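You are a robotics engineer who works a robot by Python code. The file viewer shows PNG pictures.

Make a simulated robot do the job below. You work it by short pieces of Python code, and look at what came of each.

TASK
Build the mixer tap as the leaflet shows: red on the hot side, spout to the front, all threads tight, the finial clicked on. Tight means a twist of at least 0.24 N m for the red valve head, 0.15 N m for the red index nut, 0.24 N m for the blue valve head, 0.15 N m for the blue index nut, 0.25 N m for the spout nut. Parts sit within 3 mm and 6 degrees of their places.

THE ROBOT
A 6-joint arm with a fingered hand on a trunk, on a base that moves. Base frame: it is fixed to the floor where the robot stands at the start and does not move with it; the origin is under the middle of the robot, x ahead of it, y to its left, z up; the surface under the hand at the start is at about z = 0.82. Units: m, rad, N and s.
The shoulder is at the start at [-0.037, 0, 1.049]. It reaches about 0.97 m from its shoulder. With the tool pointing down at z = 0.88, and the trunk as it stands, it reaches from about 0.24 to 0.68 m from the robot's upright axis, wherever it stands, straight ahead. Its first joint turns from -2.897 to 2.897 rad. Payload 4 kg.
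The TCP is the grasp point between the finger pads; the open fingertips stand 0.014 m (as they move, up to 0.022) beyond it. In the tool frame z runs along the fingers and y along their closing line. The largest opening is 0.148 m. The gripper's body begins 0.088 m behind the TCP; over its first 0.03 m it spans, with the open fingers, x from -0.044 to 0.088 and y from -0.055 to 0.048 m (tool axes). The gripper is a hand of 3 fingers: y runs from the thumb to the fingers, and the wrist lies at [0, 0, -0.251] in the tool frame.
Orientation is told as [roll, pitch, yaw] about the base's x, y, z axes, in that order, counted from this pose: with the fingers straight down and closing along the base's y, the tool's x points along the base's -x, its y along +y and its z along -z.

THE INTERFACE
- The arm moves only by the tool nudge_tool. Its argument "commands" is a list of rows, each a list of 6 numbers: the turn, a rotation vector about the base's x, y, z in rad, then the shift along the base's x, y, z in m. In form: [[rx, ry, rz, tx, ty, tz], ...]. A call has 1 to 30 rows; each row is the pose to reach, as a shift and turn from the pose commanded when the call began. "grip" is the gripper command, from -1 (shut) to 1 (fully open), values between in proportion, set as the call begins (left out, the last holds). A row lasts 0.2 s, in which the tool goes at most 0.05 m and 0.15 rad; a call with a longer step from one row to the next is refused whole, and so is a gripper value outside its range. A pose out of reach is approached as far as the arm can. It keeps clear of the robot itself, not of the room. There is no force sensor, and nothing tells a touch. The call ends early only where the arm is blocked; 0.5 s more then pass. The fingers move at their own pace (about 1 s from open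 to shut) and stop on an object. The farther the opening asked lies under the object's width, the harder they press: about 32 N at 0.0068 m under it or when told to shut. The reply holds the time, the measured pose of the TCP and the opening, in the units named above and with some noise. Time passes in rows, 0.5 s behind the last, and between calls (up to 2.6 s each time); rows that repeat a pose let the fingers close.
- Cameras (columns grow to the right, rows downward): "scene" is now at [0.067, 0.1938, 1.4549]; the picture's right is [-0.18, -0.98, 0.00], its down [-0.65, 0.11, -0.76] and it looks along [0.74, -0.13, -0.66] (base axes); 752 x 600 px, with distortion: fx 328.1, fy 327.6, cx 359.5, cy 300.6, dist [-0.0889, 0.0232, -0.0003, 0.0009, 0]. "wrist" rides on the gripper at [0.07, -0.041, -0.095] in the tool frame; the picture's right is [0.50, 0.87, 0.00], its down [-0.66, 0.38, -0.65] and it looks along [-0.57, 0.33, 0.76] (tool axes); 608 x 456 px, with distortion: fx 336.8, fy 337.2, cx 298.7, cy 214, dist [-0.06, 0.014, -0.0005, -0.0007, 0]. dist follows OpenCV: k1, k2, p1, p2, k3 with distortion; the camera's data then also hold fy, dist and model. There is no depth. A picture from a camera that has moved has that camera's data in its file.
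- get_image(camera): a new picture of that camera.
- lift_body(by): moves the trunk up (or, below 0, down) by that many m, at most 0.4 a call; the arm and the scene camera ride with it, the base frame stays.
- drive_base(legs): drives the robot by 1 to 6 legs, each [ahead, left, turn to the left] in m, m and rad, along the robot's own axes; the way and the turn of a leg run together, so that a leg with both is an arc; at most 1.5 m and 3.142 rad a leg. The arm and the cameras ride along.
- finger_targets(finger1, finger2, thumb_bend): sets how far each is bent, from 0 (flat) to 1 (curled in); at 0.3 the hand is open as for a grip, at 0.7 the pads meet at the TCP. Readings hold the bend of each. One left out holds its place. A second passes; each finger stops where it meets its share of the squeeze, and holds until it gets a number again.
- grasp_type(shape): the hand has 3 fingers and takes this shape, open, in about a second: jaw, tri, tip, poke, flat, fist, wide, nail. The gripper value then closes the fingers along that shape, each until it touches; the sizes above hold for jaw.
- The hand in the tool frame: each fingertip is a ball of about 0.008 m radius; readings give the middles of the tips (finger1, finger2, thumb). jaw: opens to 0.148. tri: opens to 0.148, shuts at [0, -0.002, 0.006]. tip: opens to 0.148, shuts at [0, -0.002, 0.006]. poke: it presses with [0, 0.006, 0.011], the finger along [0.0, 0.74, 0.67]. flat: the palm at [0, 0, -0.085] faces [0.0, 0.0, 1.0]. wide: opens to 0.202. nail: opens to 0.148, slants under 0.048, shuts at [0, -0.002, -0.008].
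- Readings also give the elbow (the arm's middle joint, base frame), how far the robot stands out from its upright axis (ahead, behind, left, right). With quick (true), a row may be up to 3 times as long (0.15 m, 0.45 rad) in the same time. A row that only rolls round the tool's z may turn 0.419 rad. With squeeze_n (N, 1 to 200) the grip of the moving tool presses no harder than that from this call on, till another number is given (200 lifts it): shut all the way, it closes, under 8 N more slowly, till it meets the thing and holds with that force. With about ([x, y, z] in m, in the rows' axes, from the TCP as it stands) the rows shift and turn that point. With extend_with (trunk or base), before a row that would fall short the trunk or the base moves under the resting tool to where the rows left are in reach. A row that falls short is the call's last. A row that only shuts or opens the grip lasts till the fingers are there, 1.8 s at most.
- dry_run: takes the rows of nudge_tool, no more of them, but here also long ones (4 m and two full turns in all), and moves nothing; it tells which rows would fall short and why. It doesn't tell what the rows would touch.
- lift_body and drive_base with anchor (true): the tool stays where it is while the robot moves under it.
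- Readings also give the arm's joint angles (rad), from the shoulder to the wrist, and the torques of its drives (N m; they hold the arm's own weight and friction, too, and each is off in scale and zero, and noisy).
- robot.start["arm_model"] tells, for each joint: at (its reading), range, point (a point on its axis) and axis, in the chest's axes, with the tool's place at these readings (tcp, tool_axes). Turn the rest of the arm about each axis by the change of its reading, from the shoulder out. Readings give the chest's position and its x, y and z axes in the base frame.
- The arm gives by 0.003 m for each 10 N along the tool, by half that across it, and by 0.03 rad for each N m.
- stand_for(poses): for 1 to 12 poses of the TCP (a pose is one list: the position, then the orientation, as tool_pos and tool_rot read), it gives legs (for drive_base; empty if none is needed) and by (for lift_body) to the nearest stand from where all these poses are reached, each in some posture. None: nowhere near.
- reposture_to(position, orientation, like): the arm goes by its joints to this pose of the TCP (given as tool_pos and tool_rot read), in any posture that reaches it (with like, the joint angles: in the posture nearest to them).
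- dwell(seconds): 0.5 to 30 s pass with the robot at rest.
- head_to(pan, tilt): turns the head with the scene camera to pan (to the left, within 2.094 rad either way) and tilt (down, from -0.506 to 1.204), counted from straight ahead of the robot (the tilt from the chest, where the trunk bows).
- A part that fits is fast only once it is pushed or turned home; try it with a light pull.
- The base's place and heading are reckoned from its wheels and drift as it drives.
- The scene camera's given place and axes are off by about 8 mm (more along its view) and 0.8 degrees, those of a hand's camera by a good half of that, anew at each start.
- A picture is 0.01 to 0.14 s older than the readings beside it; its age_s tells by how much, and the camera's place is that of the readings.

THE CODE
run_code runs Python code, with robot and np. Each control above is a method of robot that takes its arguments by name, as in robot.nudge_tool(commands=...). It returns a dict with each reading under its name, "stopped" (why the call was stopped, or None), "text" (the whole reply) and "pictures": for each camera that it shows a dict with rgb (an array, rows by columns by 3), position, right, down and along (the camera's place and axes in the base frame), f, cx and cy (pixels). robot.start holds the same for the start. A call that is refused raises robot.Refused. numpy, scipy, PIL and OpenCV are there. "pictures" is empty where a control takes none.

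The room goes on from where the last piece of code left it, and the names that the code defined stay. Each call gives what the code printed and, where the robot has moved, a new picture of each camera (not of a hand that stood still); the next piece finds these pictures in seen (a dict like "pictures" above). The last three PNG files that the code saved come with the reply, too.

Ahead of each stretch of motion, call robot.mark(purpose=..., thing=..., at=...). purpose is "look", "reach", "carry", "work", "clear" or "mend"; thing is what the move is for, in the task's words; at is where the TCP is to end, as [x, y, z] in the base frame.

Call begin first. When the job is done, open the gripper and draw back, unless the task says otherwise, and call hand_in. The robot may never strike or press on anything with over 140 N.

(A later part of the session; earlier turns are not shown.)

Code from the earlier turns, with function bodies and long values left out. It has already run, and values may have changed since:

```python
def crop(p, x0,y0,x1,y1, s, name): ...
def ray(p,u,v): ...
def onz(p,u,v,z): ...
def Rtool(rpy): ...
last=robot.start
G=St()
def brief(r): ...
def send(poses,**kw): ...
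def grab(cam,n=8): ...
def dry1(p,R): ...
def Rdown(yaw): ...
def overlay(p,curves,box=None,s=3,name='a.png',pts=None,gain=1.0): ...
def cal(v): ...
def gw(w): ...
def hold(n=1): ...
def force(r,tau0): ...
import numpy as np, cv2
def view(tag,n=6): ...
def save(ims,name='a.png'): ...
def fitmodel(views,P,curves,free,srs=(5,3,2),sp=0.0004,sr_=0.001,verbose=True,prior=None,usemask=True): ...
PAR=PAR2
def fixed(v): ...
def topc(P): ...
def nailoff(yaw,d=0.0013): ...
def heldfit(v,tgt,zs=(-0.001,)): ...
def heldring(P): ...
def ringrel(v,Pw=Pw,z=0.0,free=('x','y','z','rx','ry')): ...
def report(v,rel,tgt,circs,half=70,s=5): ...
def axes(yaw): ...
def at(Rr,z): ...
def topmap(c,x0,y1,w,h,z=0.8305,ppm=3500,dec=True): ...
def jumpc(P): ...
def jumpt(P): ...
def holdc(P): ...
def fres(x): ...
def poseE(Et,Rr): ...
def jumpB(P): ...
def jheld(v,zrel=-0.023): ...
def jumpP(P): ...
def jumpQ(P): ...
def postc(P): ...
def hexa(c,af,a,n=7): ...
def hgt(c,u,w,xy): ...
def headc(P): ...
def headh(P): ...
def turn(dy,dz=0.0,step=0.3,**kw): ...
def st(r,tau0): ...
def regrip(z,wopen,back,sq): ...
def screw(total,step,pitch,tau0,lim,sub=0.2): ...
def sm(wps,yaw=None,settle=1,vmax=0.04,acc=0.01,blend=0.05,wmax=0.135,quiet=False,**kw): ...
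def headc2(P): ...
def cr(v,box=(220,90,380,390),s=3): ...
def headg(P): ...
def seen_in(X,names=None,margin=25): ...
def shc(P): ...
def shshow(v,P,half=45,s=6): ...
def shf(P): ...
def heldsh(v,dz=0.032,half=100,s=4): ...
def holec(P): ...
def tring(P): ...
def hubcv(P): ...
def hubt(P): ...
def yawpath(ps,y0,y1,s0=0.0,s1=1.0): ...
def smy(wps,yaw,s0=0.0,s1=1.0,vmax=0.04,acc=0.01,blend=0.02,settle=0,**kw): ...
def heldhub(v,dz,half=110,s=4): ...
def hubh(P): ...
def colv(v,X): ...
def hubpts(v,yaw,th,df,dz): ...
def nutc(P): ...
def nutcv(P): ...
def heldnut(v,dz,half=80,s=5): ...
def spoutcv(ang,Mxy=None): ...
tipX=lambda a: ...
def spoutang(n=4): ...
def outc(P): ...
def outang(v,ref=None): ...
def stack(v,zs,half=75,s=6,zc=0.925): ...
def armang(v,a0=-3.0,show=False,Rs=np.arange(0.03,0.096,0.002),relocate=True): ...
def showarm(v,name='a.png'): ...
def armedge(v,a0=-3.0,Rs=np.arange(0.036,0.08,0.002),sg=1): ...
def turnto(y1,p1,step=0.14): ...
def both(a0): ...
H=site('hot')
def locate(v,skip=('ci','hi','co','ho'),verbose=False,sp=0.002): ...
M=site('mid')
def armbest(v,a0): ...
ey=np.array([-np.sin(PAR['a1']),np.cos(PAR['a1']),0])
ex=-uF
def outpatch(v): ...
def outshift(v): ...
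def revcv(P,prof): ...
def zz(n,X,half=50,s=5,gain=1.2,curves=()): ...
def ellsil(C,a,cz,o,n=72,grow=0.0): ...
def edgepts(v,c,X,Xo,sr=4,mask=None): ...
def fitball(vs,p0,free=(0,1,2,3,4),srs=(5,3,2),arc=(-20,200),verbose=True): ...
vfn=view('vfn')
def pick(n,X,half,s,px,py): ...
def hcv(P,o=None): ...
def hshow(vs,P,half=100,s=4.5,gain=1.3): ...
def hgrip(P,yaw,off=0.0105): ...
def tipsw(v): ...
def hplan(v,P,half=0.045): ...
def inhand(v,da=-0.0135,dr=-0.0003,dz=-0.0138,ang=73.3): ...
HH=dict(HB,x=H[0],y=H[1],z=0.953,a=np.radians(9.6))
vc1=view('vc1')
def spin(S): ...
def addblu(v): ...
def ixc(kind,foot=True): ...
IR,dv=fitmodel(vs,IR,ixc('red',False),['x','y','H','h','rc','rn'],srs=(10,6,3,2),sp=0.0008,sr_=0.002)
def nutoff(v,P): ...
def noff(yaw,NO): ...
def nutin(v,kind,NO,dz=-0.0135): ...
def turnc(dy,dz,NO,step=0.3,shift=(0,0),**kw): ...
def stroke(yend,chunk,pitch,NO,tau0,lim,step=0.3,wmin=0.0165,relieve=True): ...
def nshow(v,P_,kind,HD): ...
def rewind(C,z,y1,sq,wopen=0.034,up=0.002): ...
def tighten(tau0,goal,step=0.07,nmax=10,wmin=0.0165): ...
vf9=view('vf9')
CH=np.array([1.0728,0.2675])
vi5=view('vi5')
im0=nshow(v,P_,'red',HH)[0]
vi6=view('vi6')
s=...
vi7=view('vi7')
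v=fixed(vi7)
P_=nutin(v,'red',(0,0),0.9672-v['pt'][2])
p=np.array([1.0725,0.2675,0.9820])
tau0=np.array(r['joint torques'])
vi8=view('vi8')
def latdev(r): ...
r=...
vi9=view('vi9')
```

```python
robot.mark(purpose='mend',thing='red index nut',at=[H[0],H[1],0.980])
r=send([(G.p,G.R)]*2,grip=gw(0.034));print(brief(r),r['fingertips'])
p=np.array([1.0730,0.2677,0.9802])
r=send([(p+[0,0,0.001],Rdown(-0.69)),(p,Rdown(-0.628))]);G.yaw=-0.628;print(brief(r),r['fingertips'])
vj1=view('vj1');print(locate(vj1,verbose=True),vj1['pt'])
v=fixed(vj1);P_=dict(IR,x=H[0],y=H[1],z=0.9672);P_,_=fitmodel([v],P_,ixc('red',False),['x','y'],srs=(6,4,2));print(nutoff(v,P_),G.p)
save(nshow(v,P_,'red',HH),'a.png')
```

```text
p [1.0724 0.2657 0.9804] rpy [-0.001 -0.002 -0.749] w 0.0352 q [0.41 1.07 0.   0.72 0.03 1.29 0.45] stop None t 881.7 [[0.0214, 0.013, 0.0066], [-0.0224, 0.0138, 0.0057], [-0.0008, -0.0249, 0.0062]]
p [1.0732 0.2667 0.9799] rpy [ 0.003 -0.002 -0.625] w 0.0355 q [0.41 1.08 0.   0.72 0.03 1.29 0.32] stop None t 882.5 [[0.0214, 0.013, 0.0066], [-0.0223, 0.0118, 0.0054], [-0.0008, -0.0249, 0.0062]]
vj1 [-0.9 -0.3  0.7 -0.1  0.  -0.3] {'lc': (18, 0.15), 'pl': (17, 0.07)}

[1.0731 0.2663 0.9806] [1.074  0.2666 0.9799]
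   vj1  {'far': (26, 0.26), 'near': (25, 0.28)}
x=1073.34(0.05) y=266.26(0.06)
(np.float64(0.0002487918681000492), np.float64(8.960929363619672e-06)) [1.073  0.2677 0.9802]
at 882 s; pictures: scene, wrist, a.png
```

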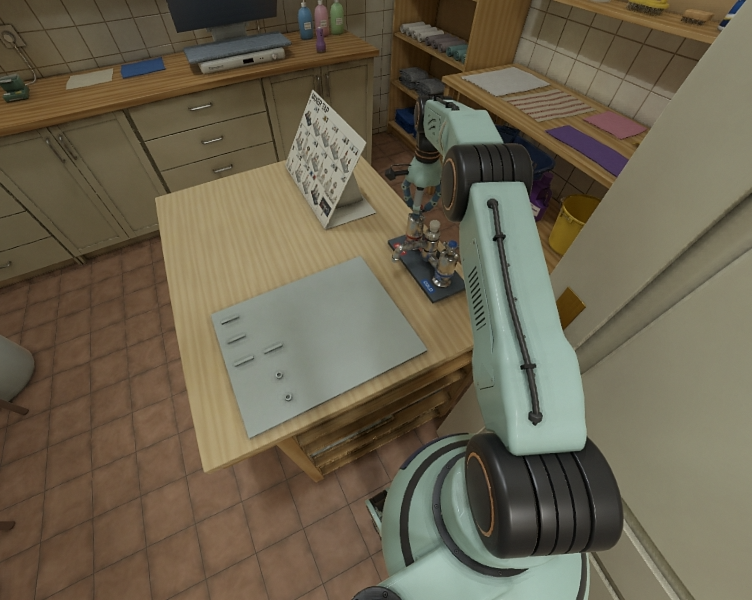

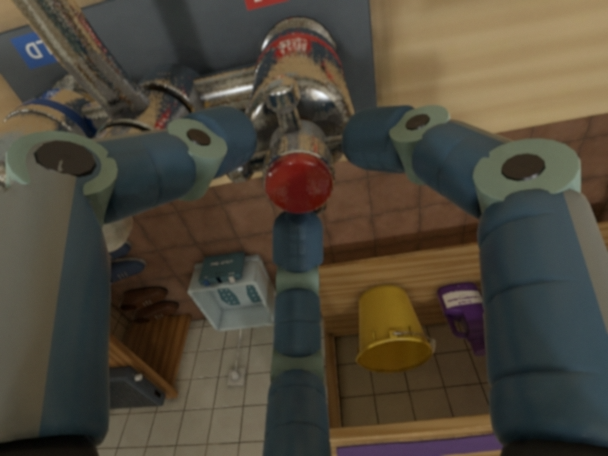

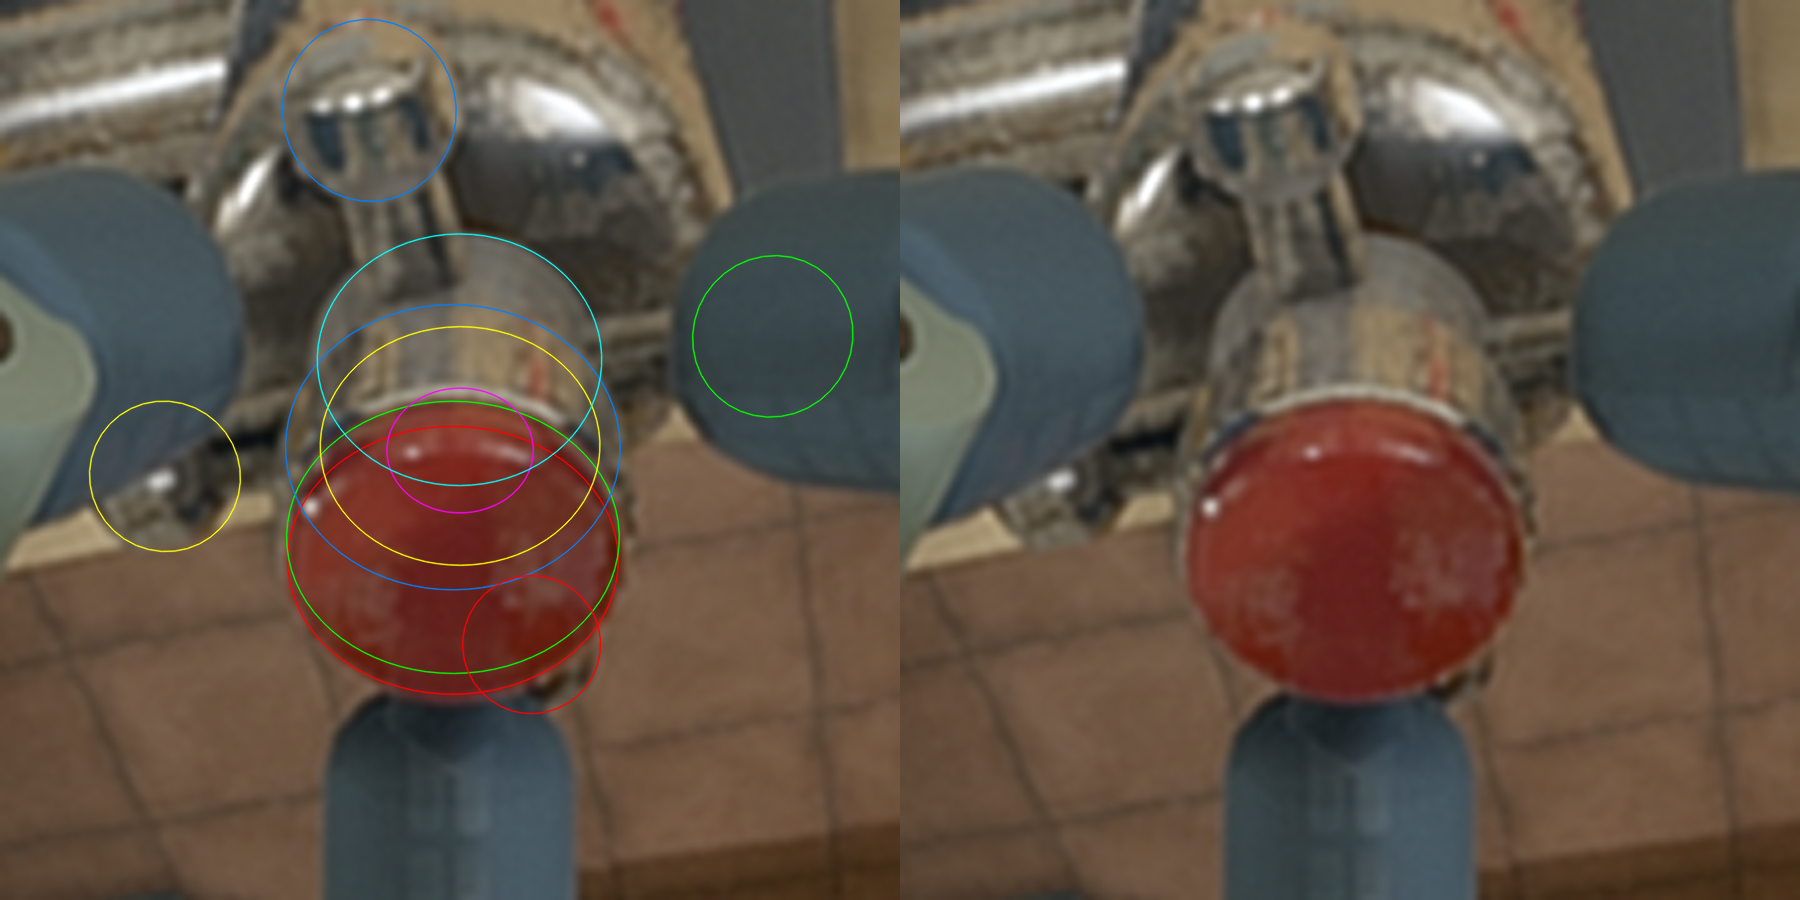

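```python
robot.mark(purpose='work',thing='red index nut',at=[H[0],H[1],0.980])
tau0=np.array(last['joint torques']);tau0[6]=-0.04
p=G.p+[0,0,-0.0006]
r=send([(p,G.R)]*2,grip=-1,squeeze_n=8);print('shut',brief(r),r['fingertips'],np.round(force(r,tau0),1))
r=send(hold(1),grip=-1,squeeze_n=27);print('shut',brief(r),r['fingertips'],np.round(force(r,tau0),1),latdev(r))
for k in range(7):
    r=turn(-0.07,0);F=st(r,tau0);ld=latdev(r);print('   ',ld)
    if r['joint torques'][6]-tau0[6]>0.265 or r['width']<0.0155 or np.hypot(*F[:2])>8 or np.ptp(ld)>5 or ld.max()>2.5: break
vj2=view('vj2');print(locate(vj2,verbose=True),vj2['pt'])
v=fixed(vj2);P_=dict(IR,x=H[0],y=H[1],z=0.9672)
save(nshow(v,P_,'red',HH),'a.png')
```

```text
shut p [1.0727 0.2675 0.9793] rpy [ 0.001 -0.001 -0.628] w 0.0210 q [0.41 1.08 0.   0.72 0.03 1.28 0.32] stop None t 883.8 [[0.0147, 0.0087, 0.0058], [-0.0156, 0.0094, 0.0076], [-0.0008, -0.0168, 0.0059]] [-0.2 -0.5  1.2]
shut p [1.0728 0.2674 0.9789] rpy [ 0.001 -0.001 -0.628] w 0.0208 q [0.41 1.08 0.   0.72 0.03 1.28 0.32] stop None t 884.5 [[0.0138, 0.0097, 0.0044], [-0.0137, 0.0101, 0.0054], [-0.0001, -0.0159, 0.0052]] [-0.3  0.1  2.2] [ 1.5 -1.9 -0.1]
yaw -0.70 err 0.005 zc 0.9796 p [1.073  0.2674 0.9788] F [-2.7  0.9  1.7] t7 0.16 w 0.0205 q7 0.39
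    [-0.  -1.9 -0.1]
yaw -0.77 err 0.003 zc 0.9796 p [1.074  0.2666 0.9789] F [-2.8  1.9  2.9] t7 0.11 w 0.0204 q7 0.46
    [-1.3 -3.1 -0.1]
yaw -0.84 err 0.004 zc 0.9796 p [1.074  0.2651 0.9779] F [-1.6  4.8  2.9] t7 0.25 w 0.0206 q7 0.53
    [-2.4  5.6 -0.1]
vj2 [ 0.4 -0.3  0.2 -0.6 -0.2 -0.6] {'lc': (9, 0.04), 'lh': (8, 0.1), 'pl': (24, 0.09)}

[1.0744 0.2656 0.9785] [1.074  0.2658 0.9783]
at 887 s; pictures: scene, wrist, a.png
```

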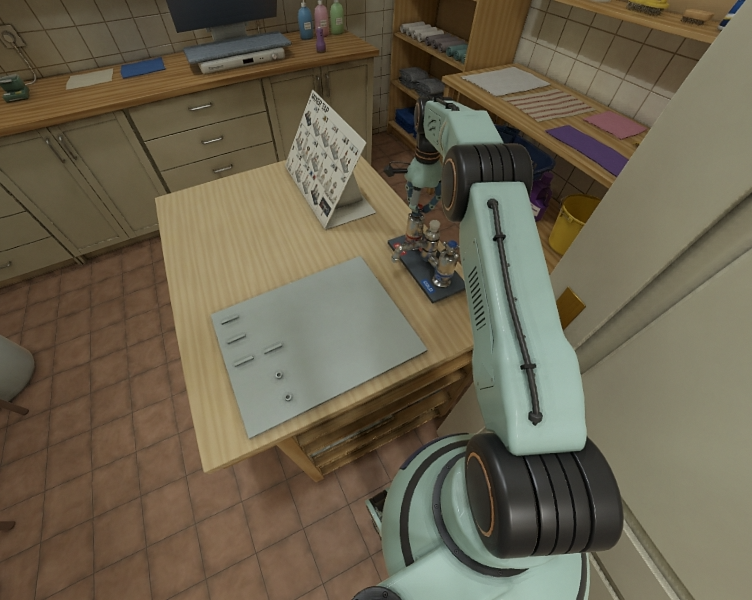

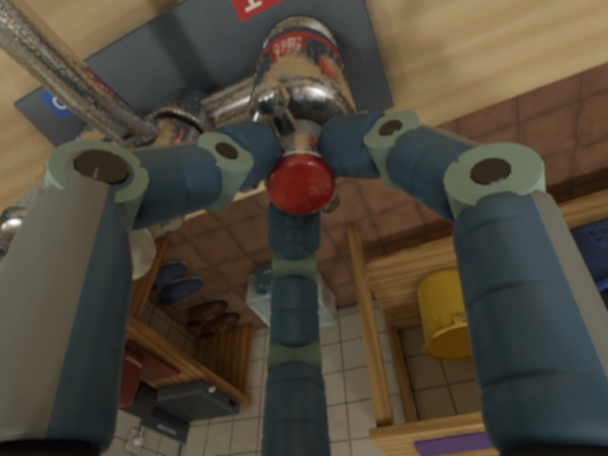

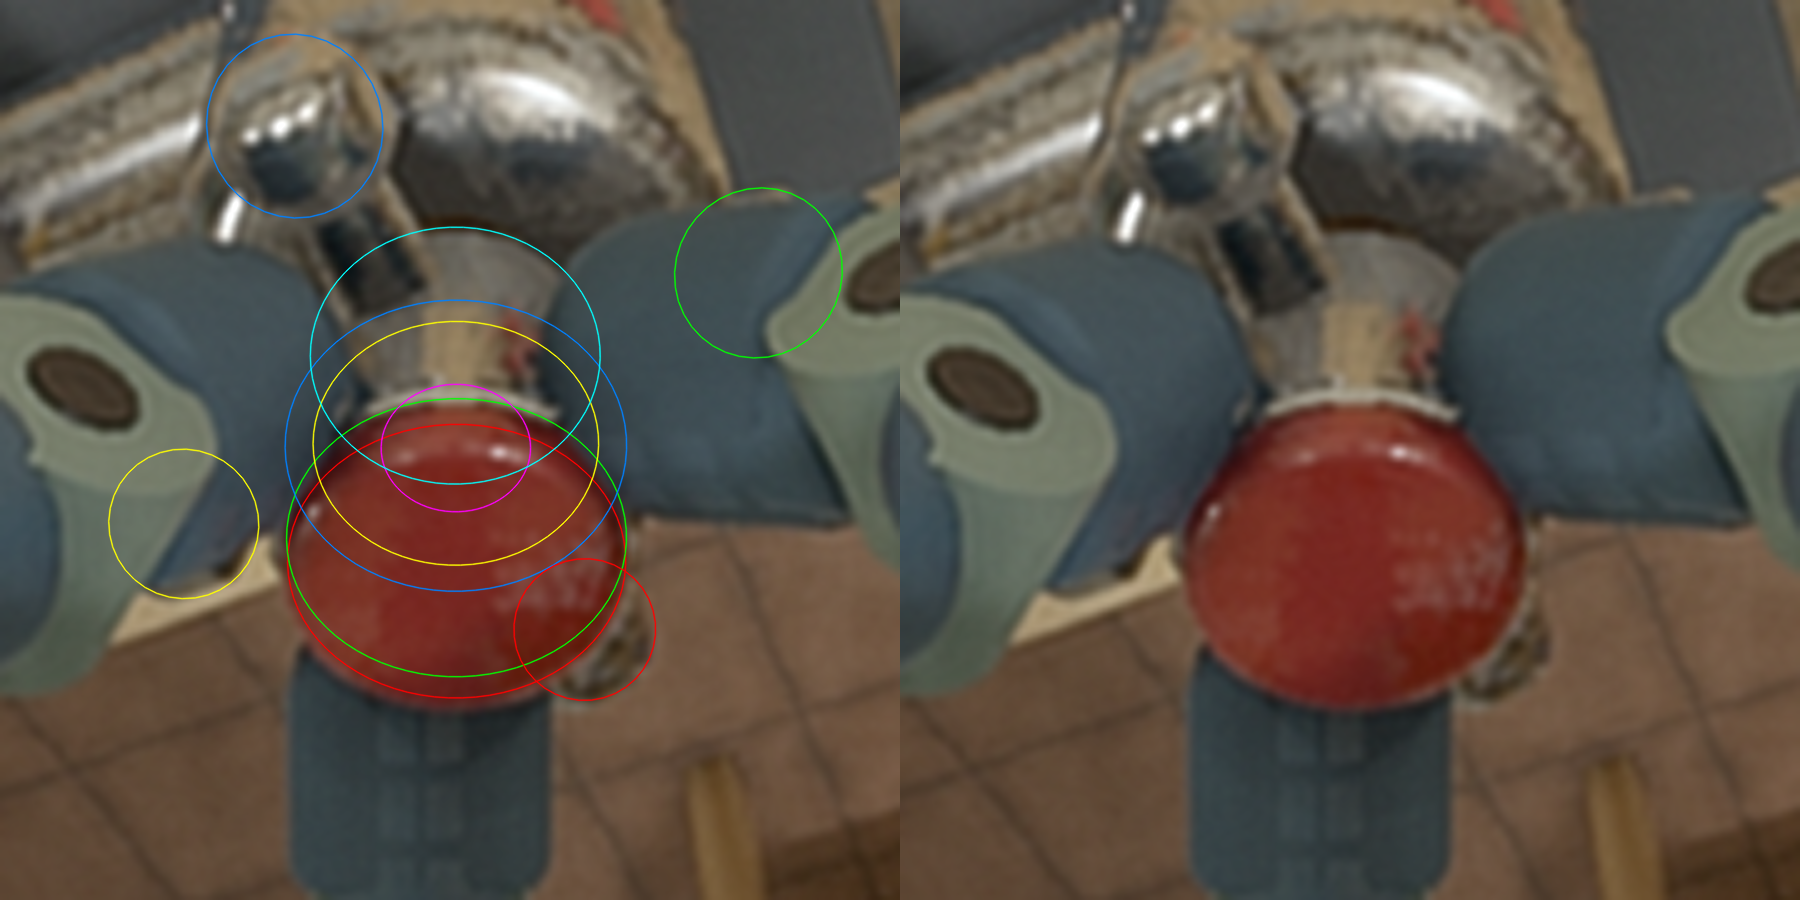

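```python
robot.mark(purpose='clear',thing='red index nut',at=[1.073,0.2677,1.015])
r=send([(G.p+[0,0,0.0005],Rdown(G.yaw+0.05)),(G.p+[0,0,0.002],Rdown(G.yaw+0.1))],grip=gw(0.036));G.yaw+=0.1;print(brief(r))
r=sm([[G.p[0],G.p[1],1.016]],settle=0,vmax=0.016,acc=0.008)
vk1=view('vk1');print(locate(vk1,verbose=True),vk1['pt'])
HH['a']=np.radians(6.6)
v=fixed(vk1);P_=dict(IR,x=H[0],y=H[1],z=0.9668)
save(nshow(v,P_,'red',HH)[:1]+[hplan(v,HH)],'a.png')
print(PAR)
save([cv2.resize(x['rgb'],None,fx=1.5,fy=1.5) for x in (vf9,vc1)],'b.png')
```

```text
p [1.0728 0.2668 0.9816] rpy [-0.001 -0.002 -0.74 ] w 0.0371 q [0.41 1.08 0.   0.71 0.03 1.29 0.44] stop None t 887.5
5 p [1.074  0.2668 1.0167] rpy [-0.001 -0.002 -0.74 ] w 0.0363 q [0.42 1.05 0.   0.67 0.03 1.36 0.44] stop None t 888.9
vk1 [ 0.2 -1.2 -0.4 -0.2 -0.2 -0.3] {'lc': (19, 0.14), 'pl': (23, 0.09)}

[1.0738 0.2661 1.0165] [1.0735 0.2673 1.0169]
{'s': 0.08, 'zb': 0.9048017232210842, 'ro': np.float64(0.016068612498849767), 'ri': 0.010575342655719312, 'zt': 0.887, 'rt': 0.024, 'zp': 0.8362944400906267, 'lx': -0.044739186932389825, 'ly': 0.08, 'lhx': 0.009898646680698824, 'lhy': 0.024936866951138493, 'px': 0, 'phx': 0.06, 'phy': 0.13, 'x0': 1.0690781574845198, 'y0': 0.27068315102564316, 'a0': 0.1315970686609732, 'x1': 1.082708258817377, 'y1': 0.18732561378450757, 'a1': 0.11545847363895116, 'ztab': 0.82216639279496, 'b_o': np.float64(-0.8740430847694123), 'b_i': -0.26902223798712094, 'b_l': 0.3916702563081437, 'b_p': -1.1316041101802354}
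at 889 s; pictures: scene, wrist, a.png, b.png
```

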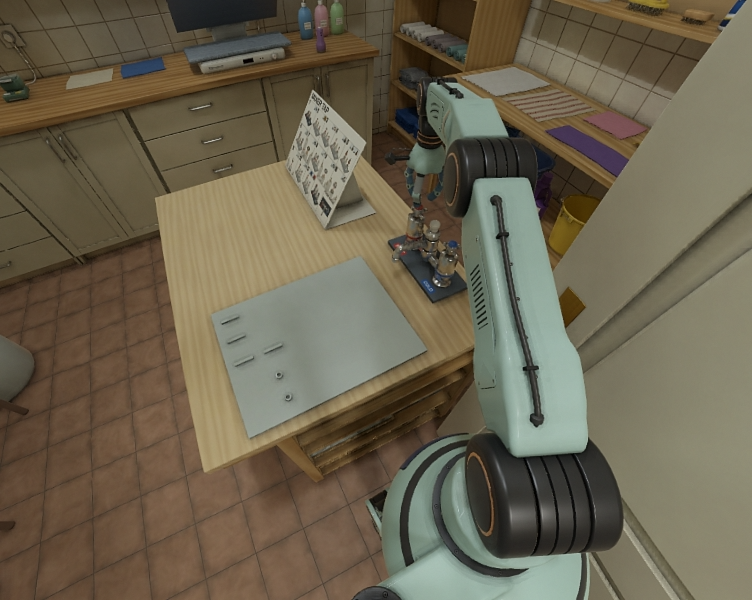

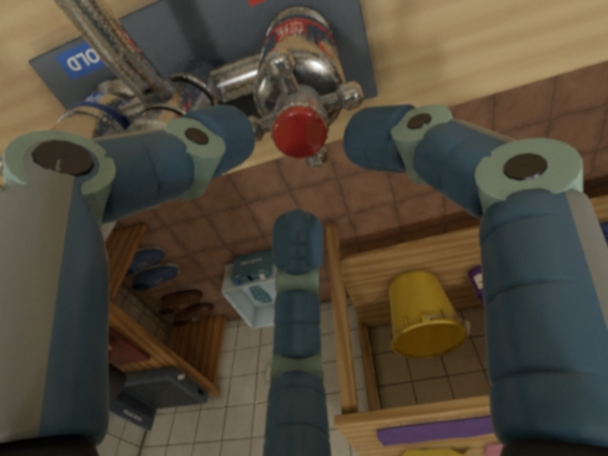

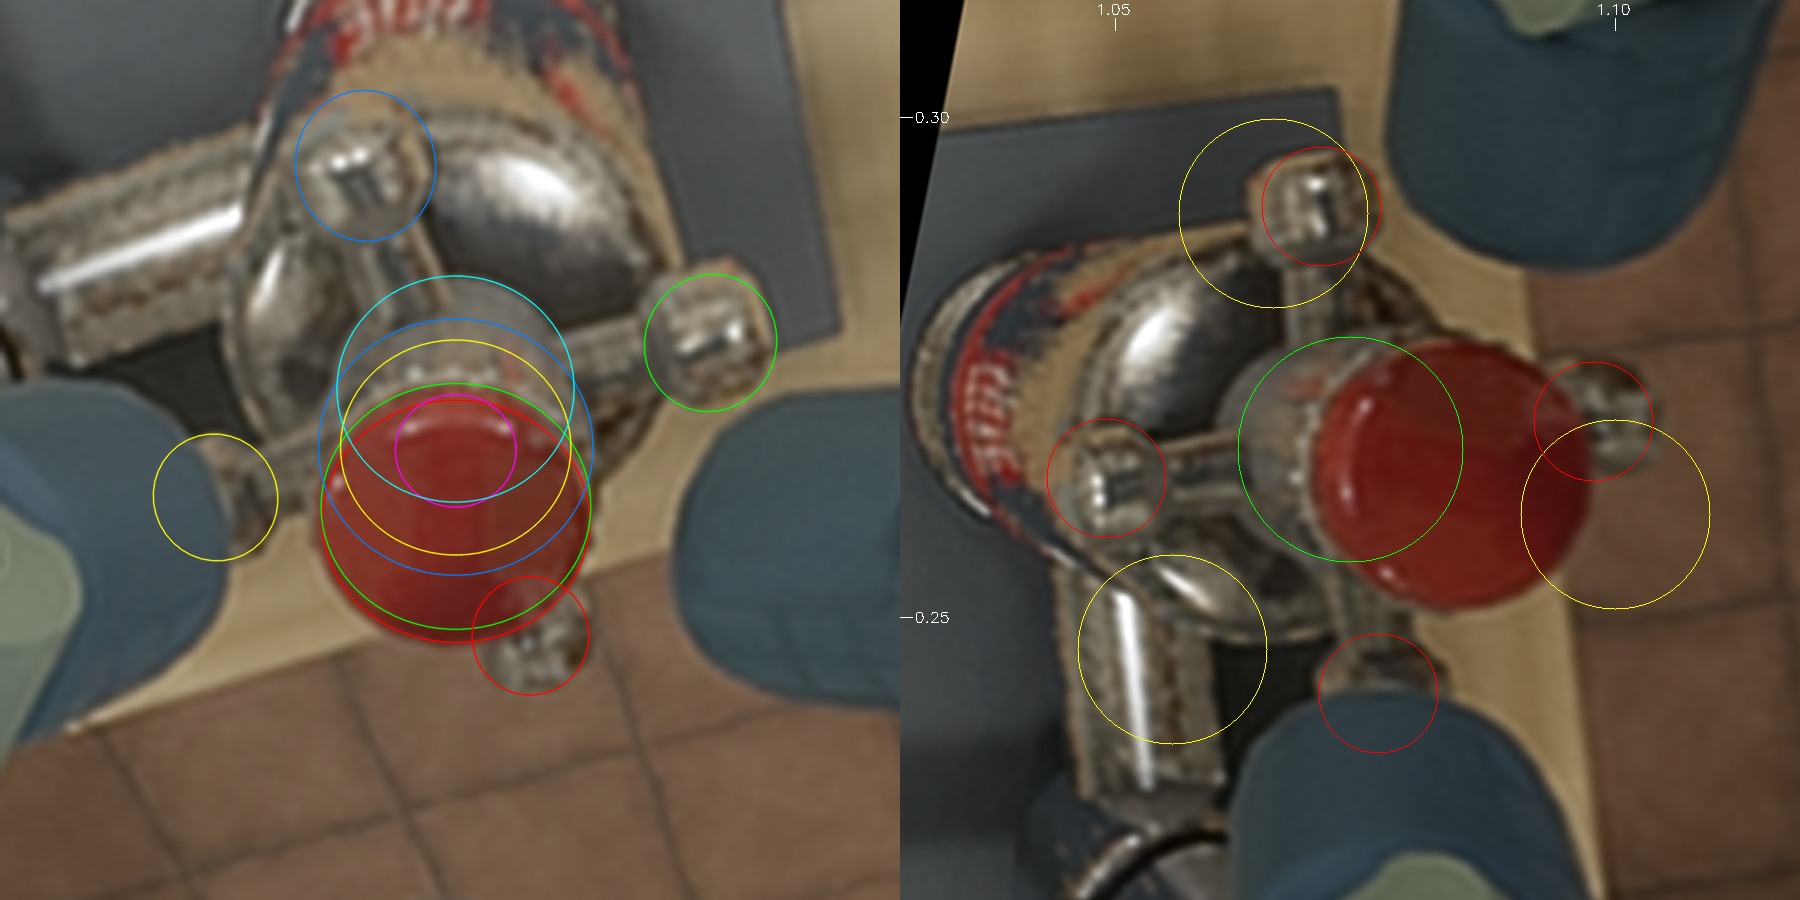

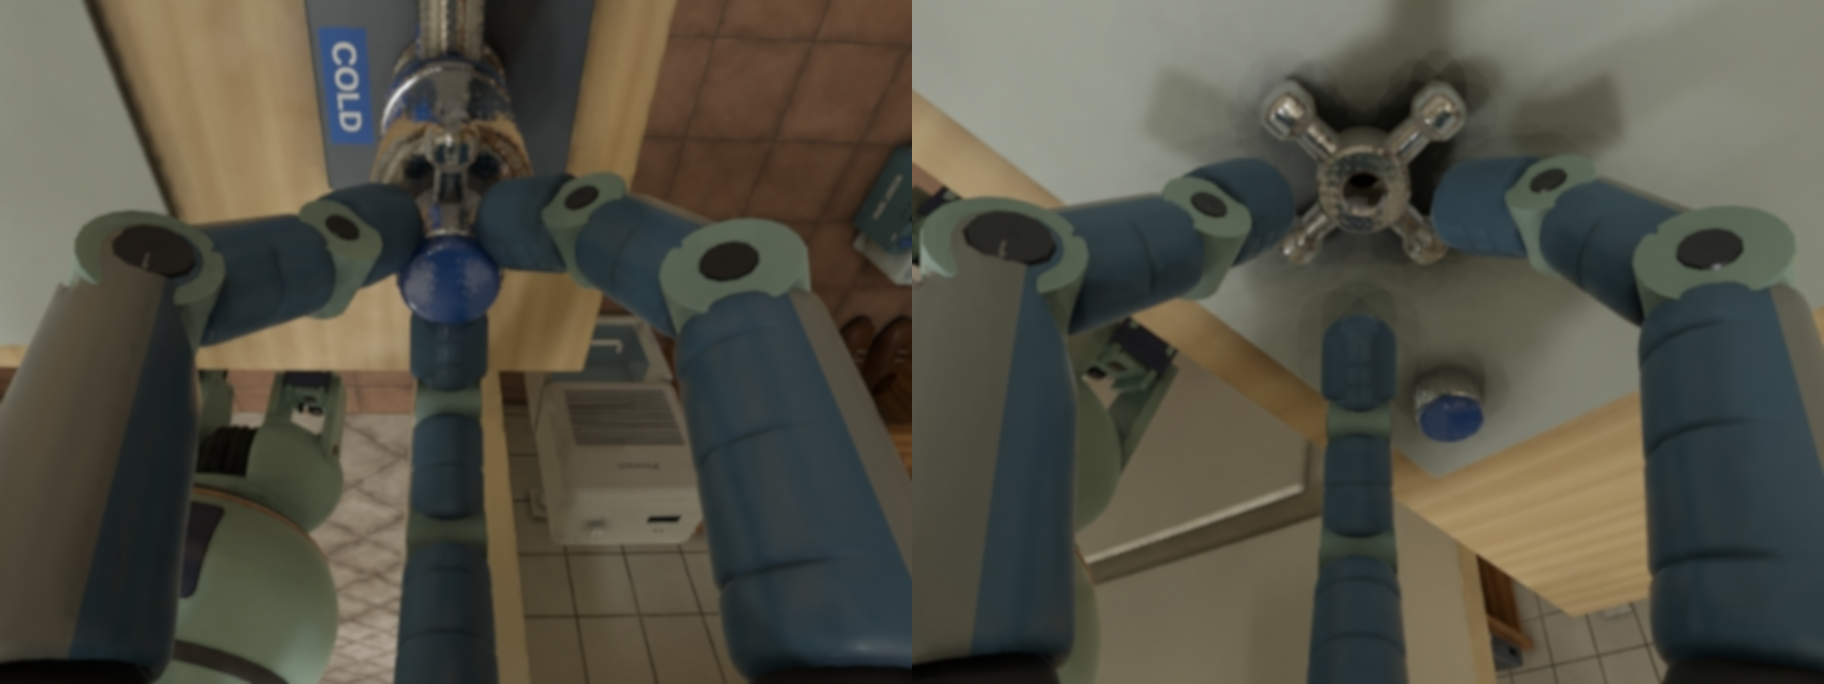

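```python
def az(v,u_,v_):
    o,d=ray(cal(v),u_,v_);return o[:2],d[:2]/np.linalg.norm(d[:2])
def cross2(a,b):
    t=np.linalg.solve(np.c_[a[1],-b[1]],b[0]-a[0]);return a[0]+t[0]*a[1]
print('far corner',cross2(az(vf9,528/1.5,670/1.5),az(vc1,(1494-912)/1.5,670/1.5)))
print('near corner',cross2(az(vf9,495/1.5,670/1.5),az(vc1,(1472-912)/1.5,670/1.5)))
print('table corner',onz(cal(vf9),588/1.5,371/1.5,0.822),onz(cal(vc1),(1578-912)/1.5,614/1.5,0.822))
print('spout',armang(vk1,1.0),armang(vfn,1.0))
print(ex,ey)
E=M[:2]-0.13*ey[:2];print('edge mid',E)
T0=E-0.098*ey[:2];print(T0)
for yaw in (-3.026,-0.932): print(yaw,dry1([T0[0],T0[1],0.838],Rdown(yaw)))
print([ (r_['fingertips'],r_['width']) for p_,R_,r_ in G.log if r_['width']>0.14][:3])
```

```text
far corner [ 1.1689 -0.1292]
near corner [ 1.1531 -0.1395]
table corner [ 1.2203 -0.0722  0.822 ] [ 1.2074 -0.0692  0.822 ]
spout None None
[ 0.9933  0.1152 -0.    ] [-0.1152  0.9933  0.    ]
edge mid [1.0977 0.0582]
[ 1.109  -0.0392]
-3.026 every row is in reach
-0.932 every row is in reach
[([[0.0713, 0.041, 0.0058], [-0.0717, 0.0417, 0.0052], [0.0004, -0.082, 0.0062]], 0.148), ([[0.0713, 0.041, 0.0058], [-0.0717, 0.0417, 0.0052], [0.0004, -0.082, 0.0062]], 0.148), ([[0.0713, 0.041, 0.0058], [-0.0717, 0.0417, 0.0052], [0.0004, -0.082, 0.0062]], 0.148)]
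at 889 s; pictures: scene, wrist
```

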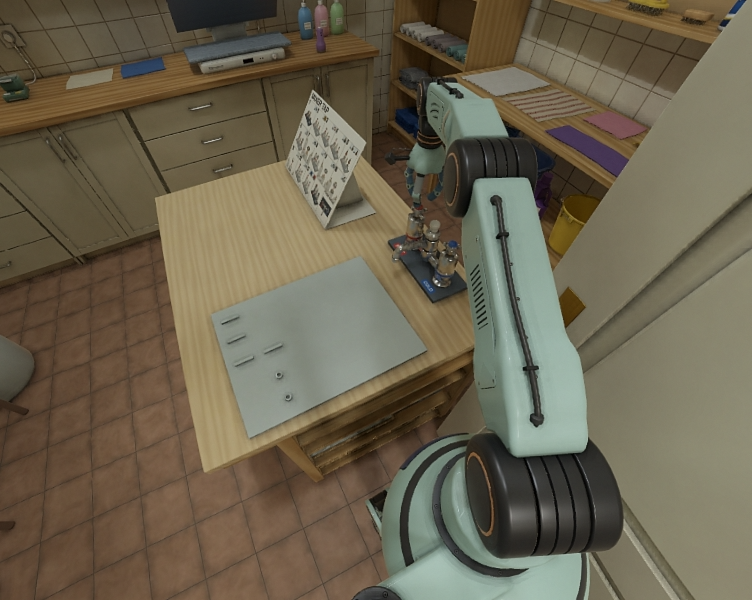

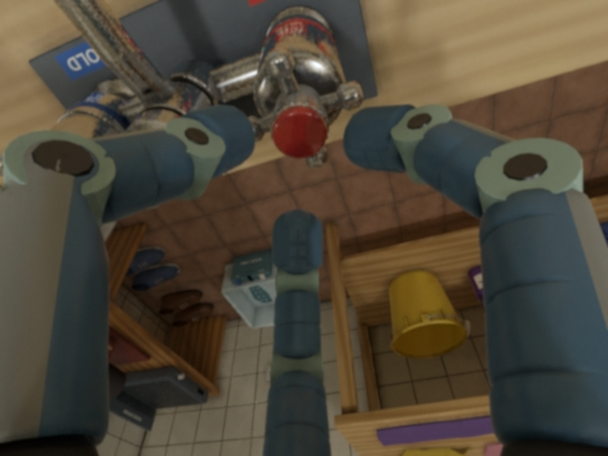

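```python
thd=np.radians(88);yawP=thd+np.pi/2-2*np.pi;ut=np.array([np.cos(thd),np.sin(thd)])
RT=0.0755;tip0=E-0.002*ex[:2]-0.016*ey[:2];T0=tip0-RT*ut;print(T0,yawP)
robot.mark(purpose='reach',thing='tap base',at=[T0[0],T0[1],0.8375])
r=smy([[1.075,0.25,1.036],[1.094,0.03,1.036],[T0[0]-0.001,T0[1],0.99],[T0[0]-0.001,T0[1],0.86]],yawP,0.02,0.55,vmax=0.03,acc=0.008,blend=0.025,settle=0,grip=gw(0.136),squeeze_n=200)
print(r['fingertips'],r['stands out'],r['elbow'])
vl1=view('vl1');print(vl1['pt'],tipsw(vl1))
pl=np.array([np.r_[M[:2]+a*0.06*ex[:2]+b*0.13*ey[:2],0.8363] for a,b in [(-1,1),(-1,-1),(1,-1),(1,1)]])
def seg(P,n=20): return np.vstack([np.linspace(a,b,n) for a,b in zip(P[:-1],P[1:])])
overlay(cal(vl1),[seg(pl[1:3])]+[t[None] for t in tipsw(vl1)],None,2,'a.png');0
```

```text
[ 1.0949 -0.0334] -3.1764992386296798
35 0.0135 p [ 1.0929 -0.0338  0.8603] rpy [-0.001  0.002  3.106] w 0.1349 q [0.66 0.67 0.   2.07 0.12 0.34 2.52] stop None t 896.5
[[0.0663, 0.0378, 0.0059], [-0.0648, 0.0383, 0.0064], [-0.0007, -0.076, 0.0066]] [0.42, 0.26, 0.354, 0.363] [1.0061, -0.159, 1.4228]
[ 1.0933 -0.0334  0.8603] [[ 1.1583 -0.0735  0.8544]
 [ 1.0272 -0.0694  0.8536]
 [ 1.0953  0.0426  0.8538]]
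at 897 s; pictures: scene, wrist, a.png
```

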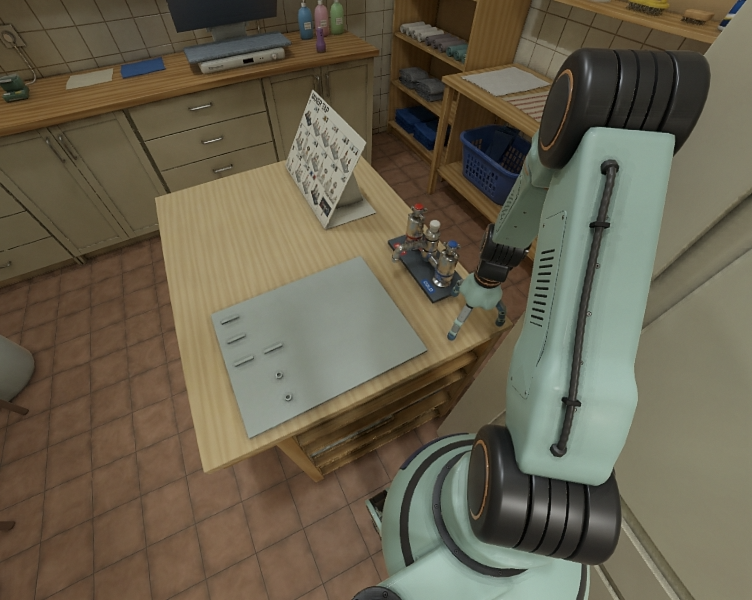

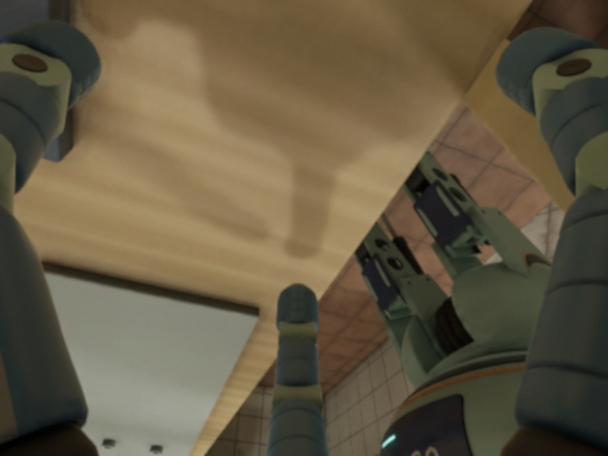

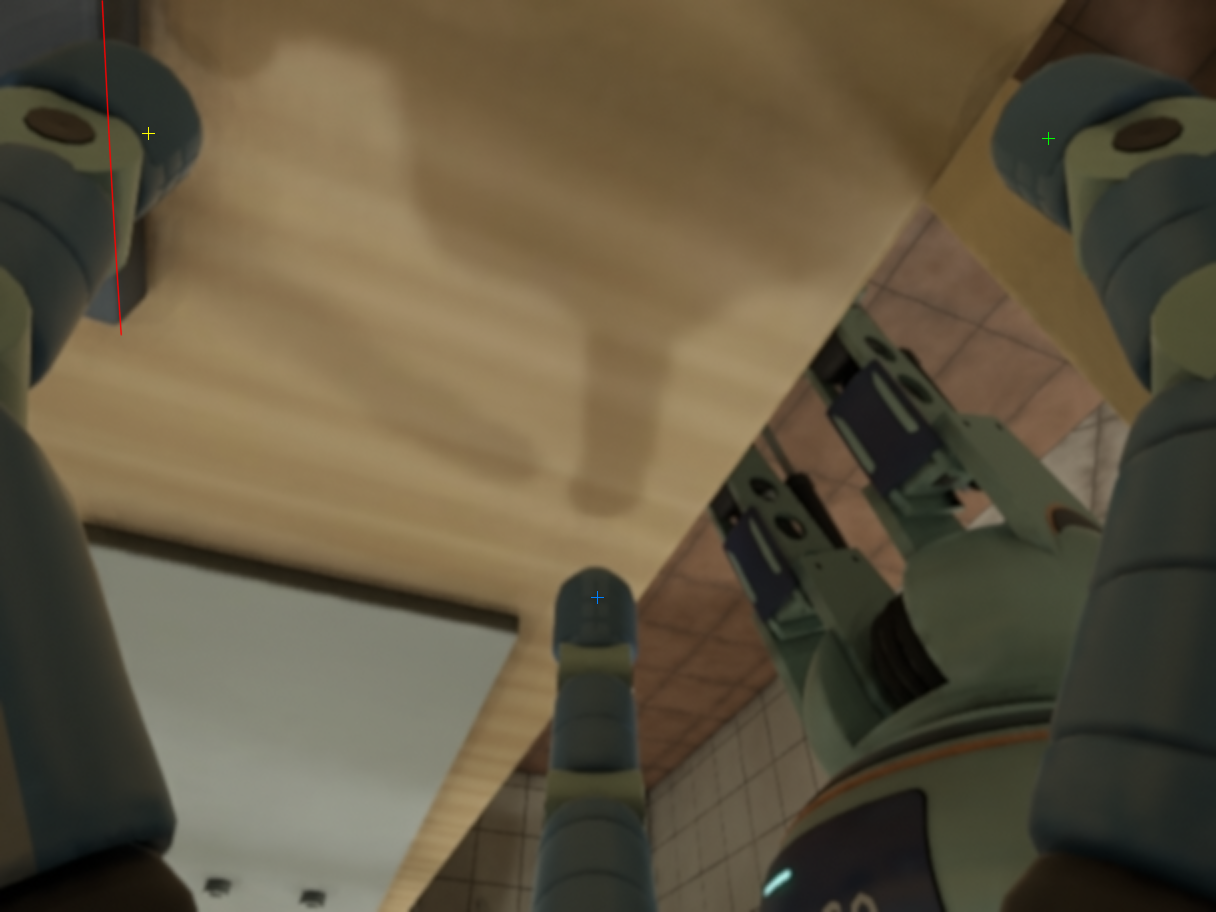

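```python
up=np.array([np.cos(np.radians(98.6)),np.sin(np.radians(98.6)),0])
r=sm([G.p*[1,1,0]+[0,0,0.8374]+up*0.003],settle=0,vmax=0.01,acc=0.005);tau0=np.array(r['joint torques']);P0=G.p.copy()
robot.mark(purpose='work',thing='tap base',at=list(map(float,P0+up*0.098)))
def pushinfo(r):
    F=force(r,tau0);T=np.array(r['tool_pos'])+np.array(r['fingertips'][2])@Rtool(r['tool_rot']).T
    print('s %.4f'%((G.p-P0)@up),r['tool_pos'],np.round(F,1),'thumb',r['fingertips'][2],'gap %.4f'%((E-T[:2])@ey[:2]),'z %.4f'%T[2],r['tool_rot']);return F
for k in range(5):
    r=send([(G.p+up*0.0025,G.R),(G.p+up*0.005,G.R)]);F=pushinfo(r)
    if np.linalg.norm(F)>42 or r['fingertips'][2][1]>-0.064: break
vl2=view('vl2');overlay(cal(vl2),[seg(pl[1:3])]+[t[None] for t in tipsw(vl2)],(0,0,304,228),4,'a.png')
sc_=grab('scene',6);crop(sc_,380,190,530,350,6,'b.png')
```

```text
5 p [ 1.0938 -0.0302  0.8371] rpy [-0.001  0.002  3.106] w 0.1349 q [0.65 0.73 0.   2.05 0.14 0.3  2.52] stop None t 898.0
s 0.0050 [1.0921, -0.0257, 0.8377] [-0.7  1.5 -0.1] thumb [-0.0007, -0.076, 0.0066] gap 0.0074 z 0.8312 [-0.001, 0.002, 3.106]
s 0.0100 [1.0923, -0.0237, 0.8363] [-0.8  5.  -0.9] thumb [0.0005, -0.0718, 0.0069] gap 0.0098 z 0.8296 [-0.003, 0.0, 3.106]
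s 0.0150 [1.0925, -0.0207, 0.8367] [-2.  10.9 -2.4] thumb [0.0002, -0.0696, 0.007] gap 0.0090 z 0.8300 [-0.004, -0.003, 3.101]
s 0.0200 [1.0923, -0.0192, 0.8382] [-4.3 18.8 -3.4] thumb [-0.0002, -0.0691, 0.0076] gap 0.0080 z 0.8307 [-0.002, -0.002, 3.093]
s 0.0250 [1.0906, -0.0174, 0.8375] [-6.3 24.8 -4.5] thumb [0.0006, -0.0669, 0.007] gap 0.0084 z 0.8306 [-0.002, -0.001, 3.086]
at 902 s; pictures: scene, wrist, a.png, b.png
```

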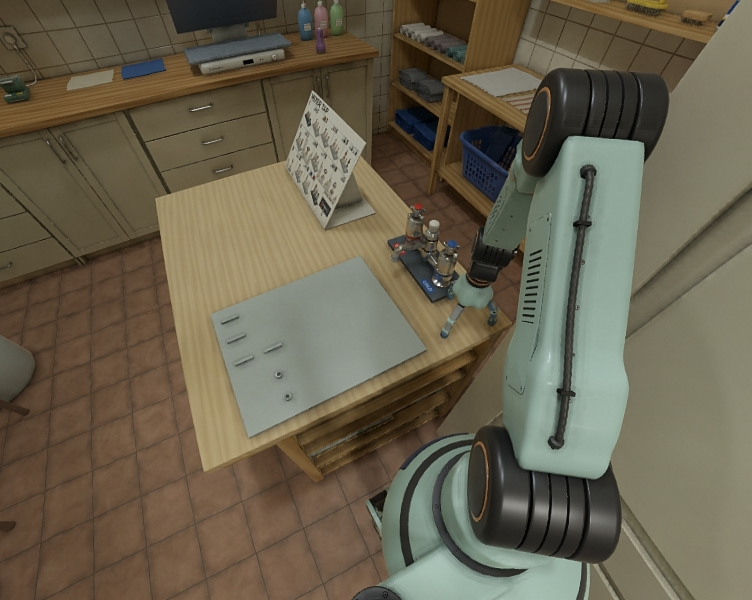

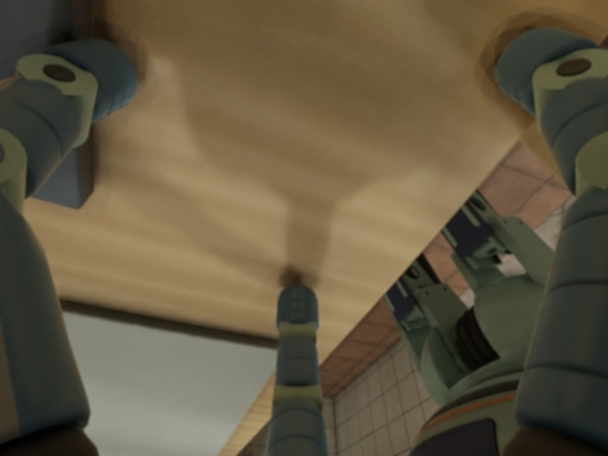

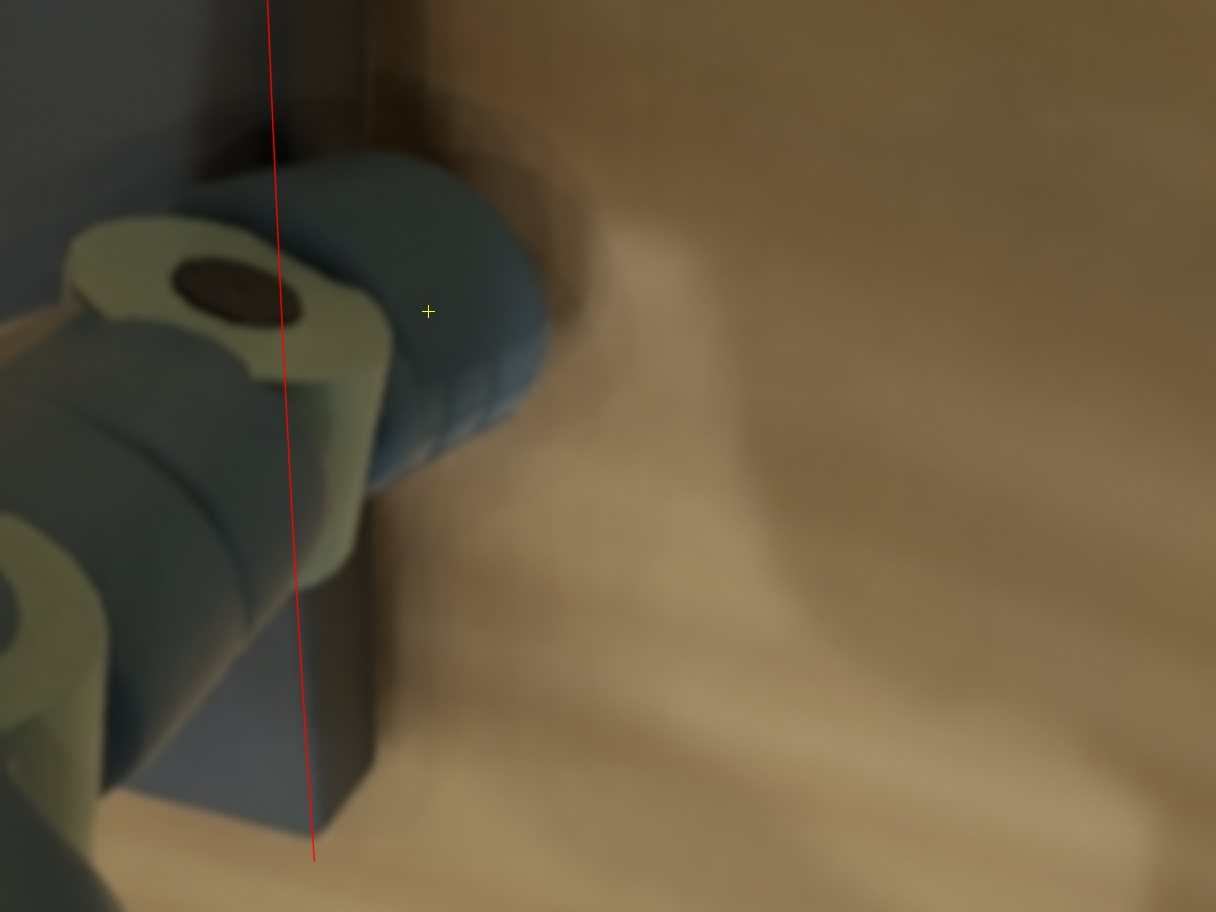

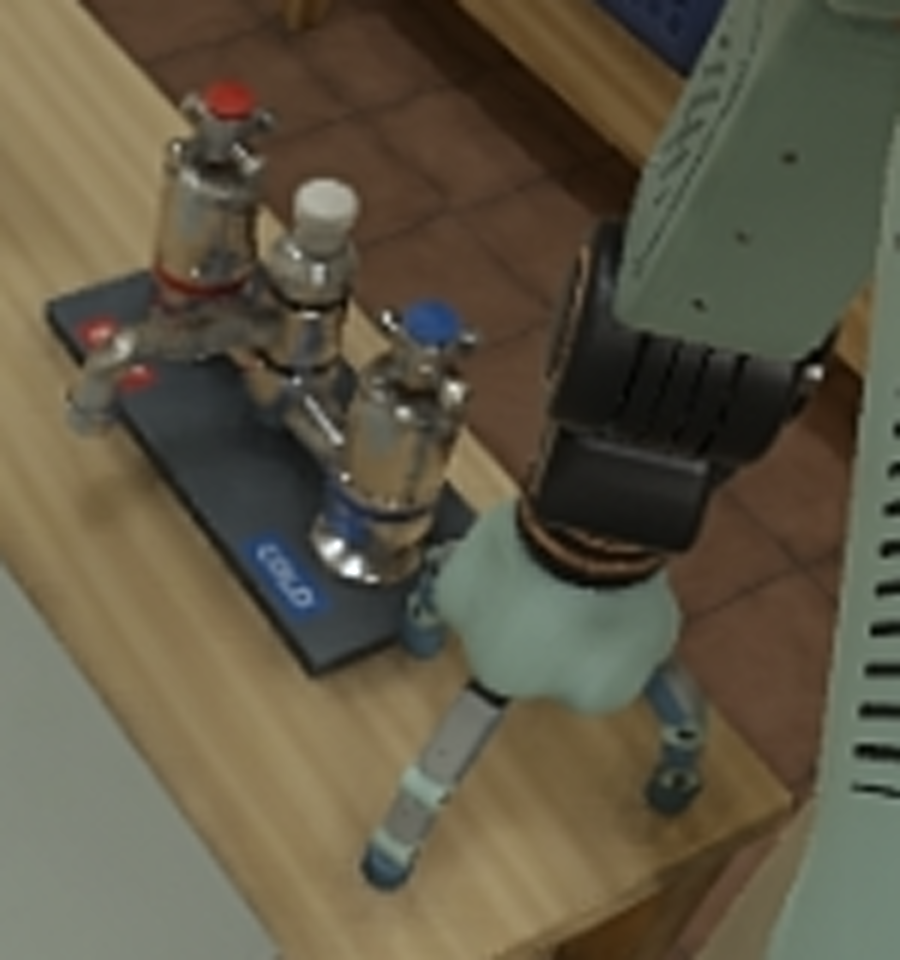

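```python
for k in range(4):
    r=send([(G.p+up*0.0025,G.R),(G.p+up*0.005,G.R)]);F=pushinfo(r)
    if np.linalg.norm(F)>40 or r['fingertips'][2][1]>-0.061: break
vl3=view('vl3');overlay(cal(vl3),[seg(pl[1:3])]+[t[None] for t in tipsw(vl3)],(0,0,304,228),3,'a.png')
sc_=grab('scene',6);crop(sc_,380,190,530,350,6,'b.png')
```

```text
s 0.0300 [1.0912, -0.0159, 0.8384] [-7.7 31.1 -1.8] thumb [-0.0003, -0.0638, 0.0071] gap 0.0100 z 0.8314 [-0.002, -0.005, 3.08]
s 0.0350 [1.0889, -0.0118, 0.8392] [-9.5 39.  -7.1] thumb [0.0, -0.0623, 0.0081] gap 0.0072 z 0.8315 [-0.006, -0.005, 3.077]
at 904 s; pictures: scene, wrist, a.png, b.png
```

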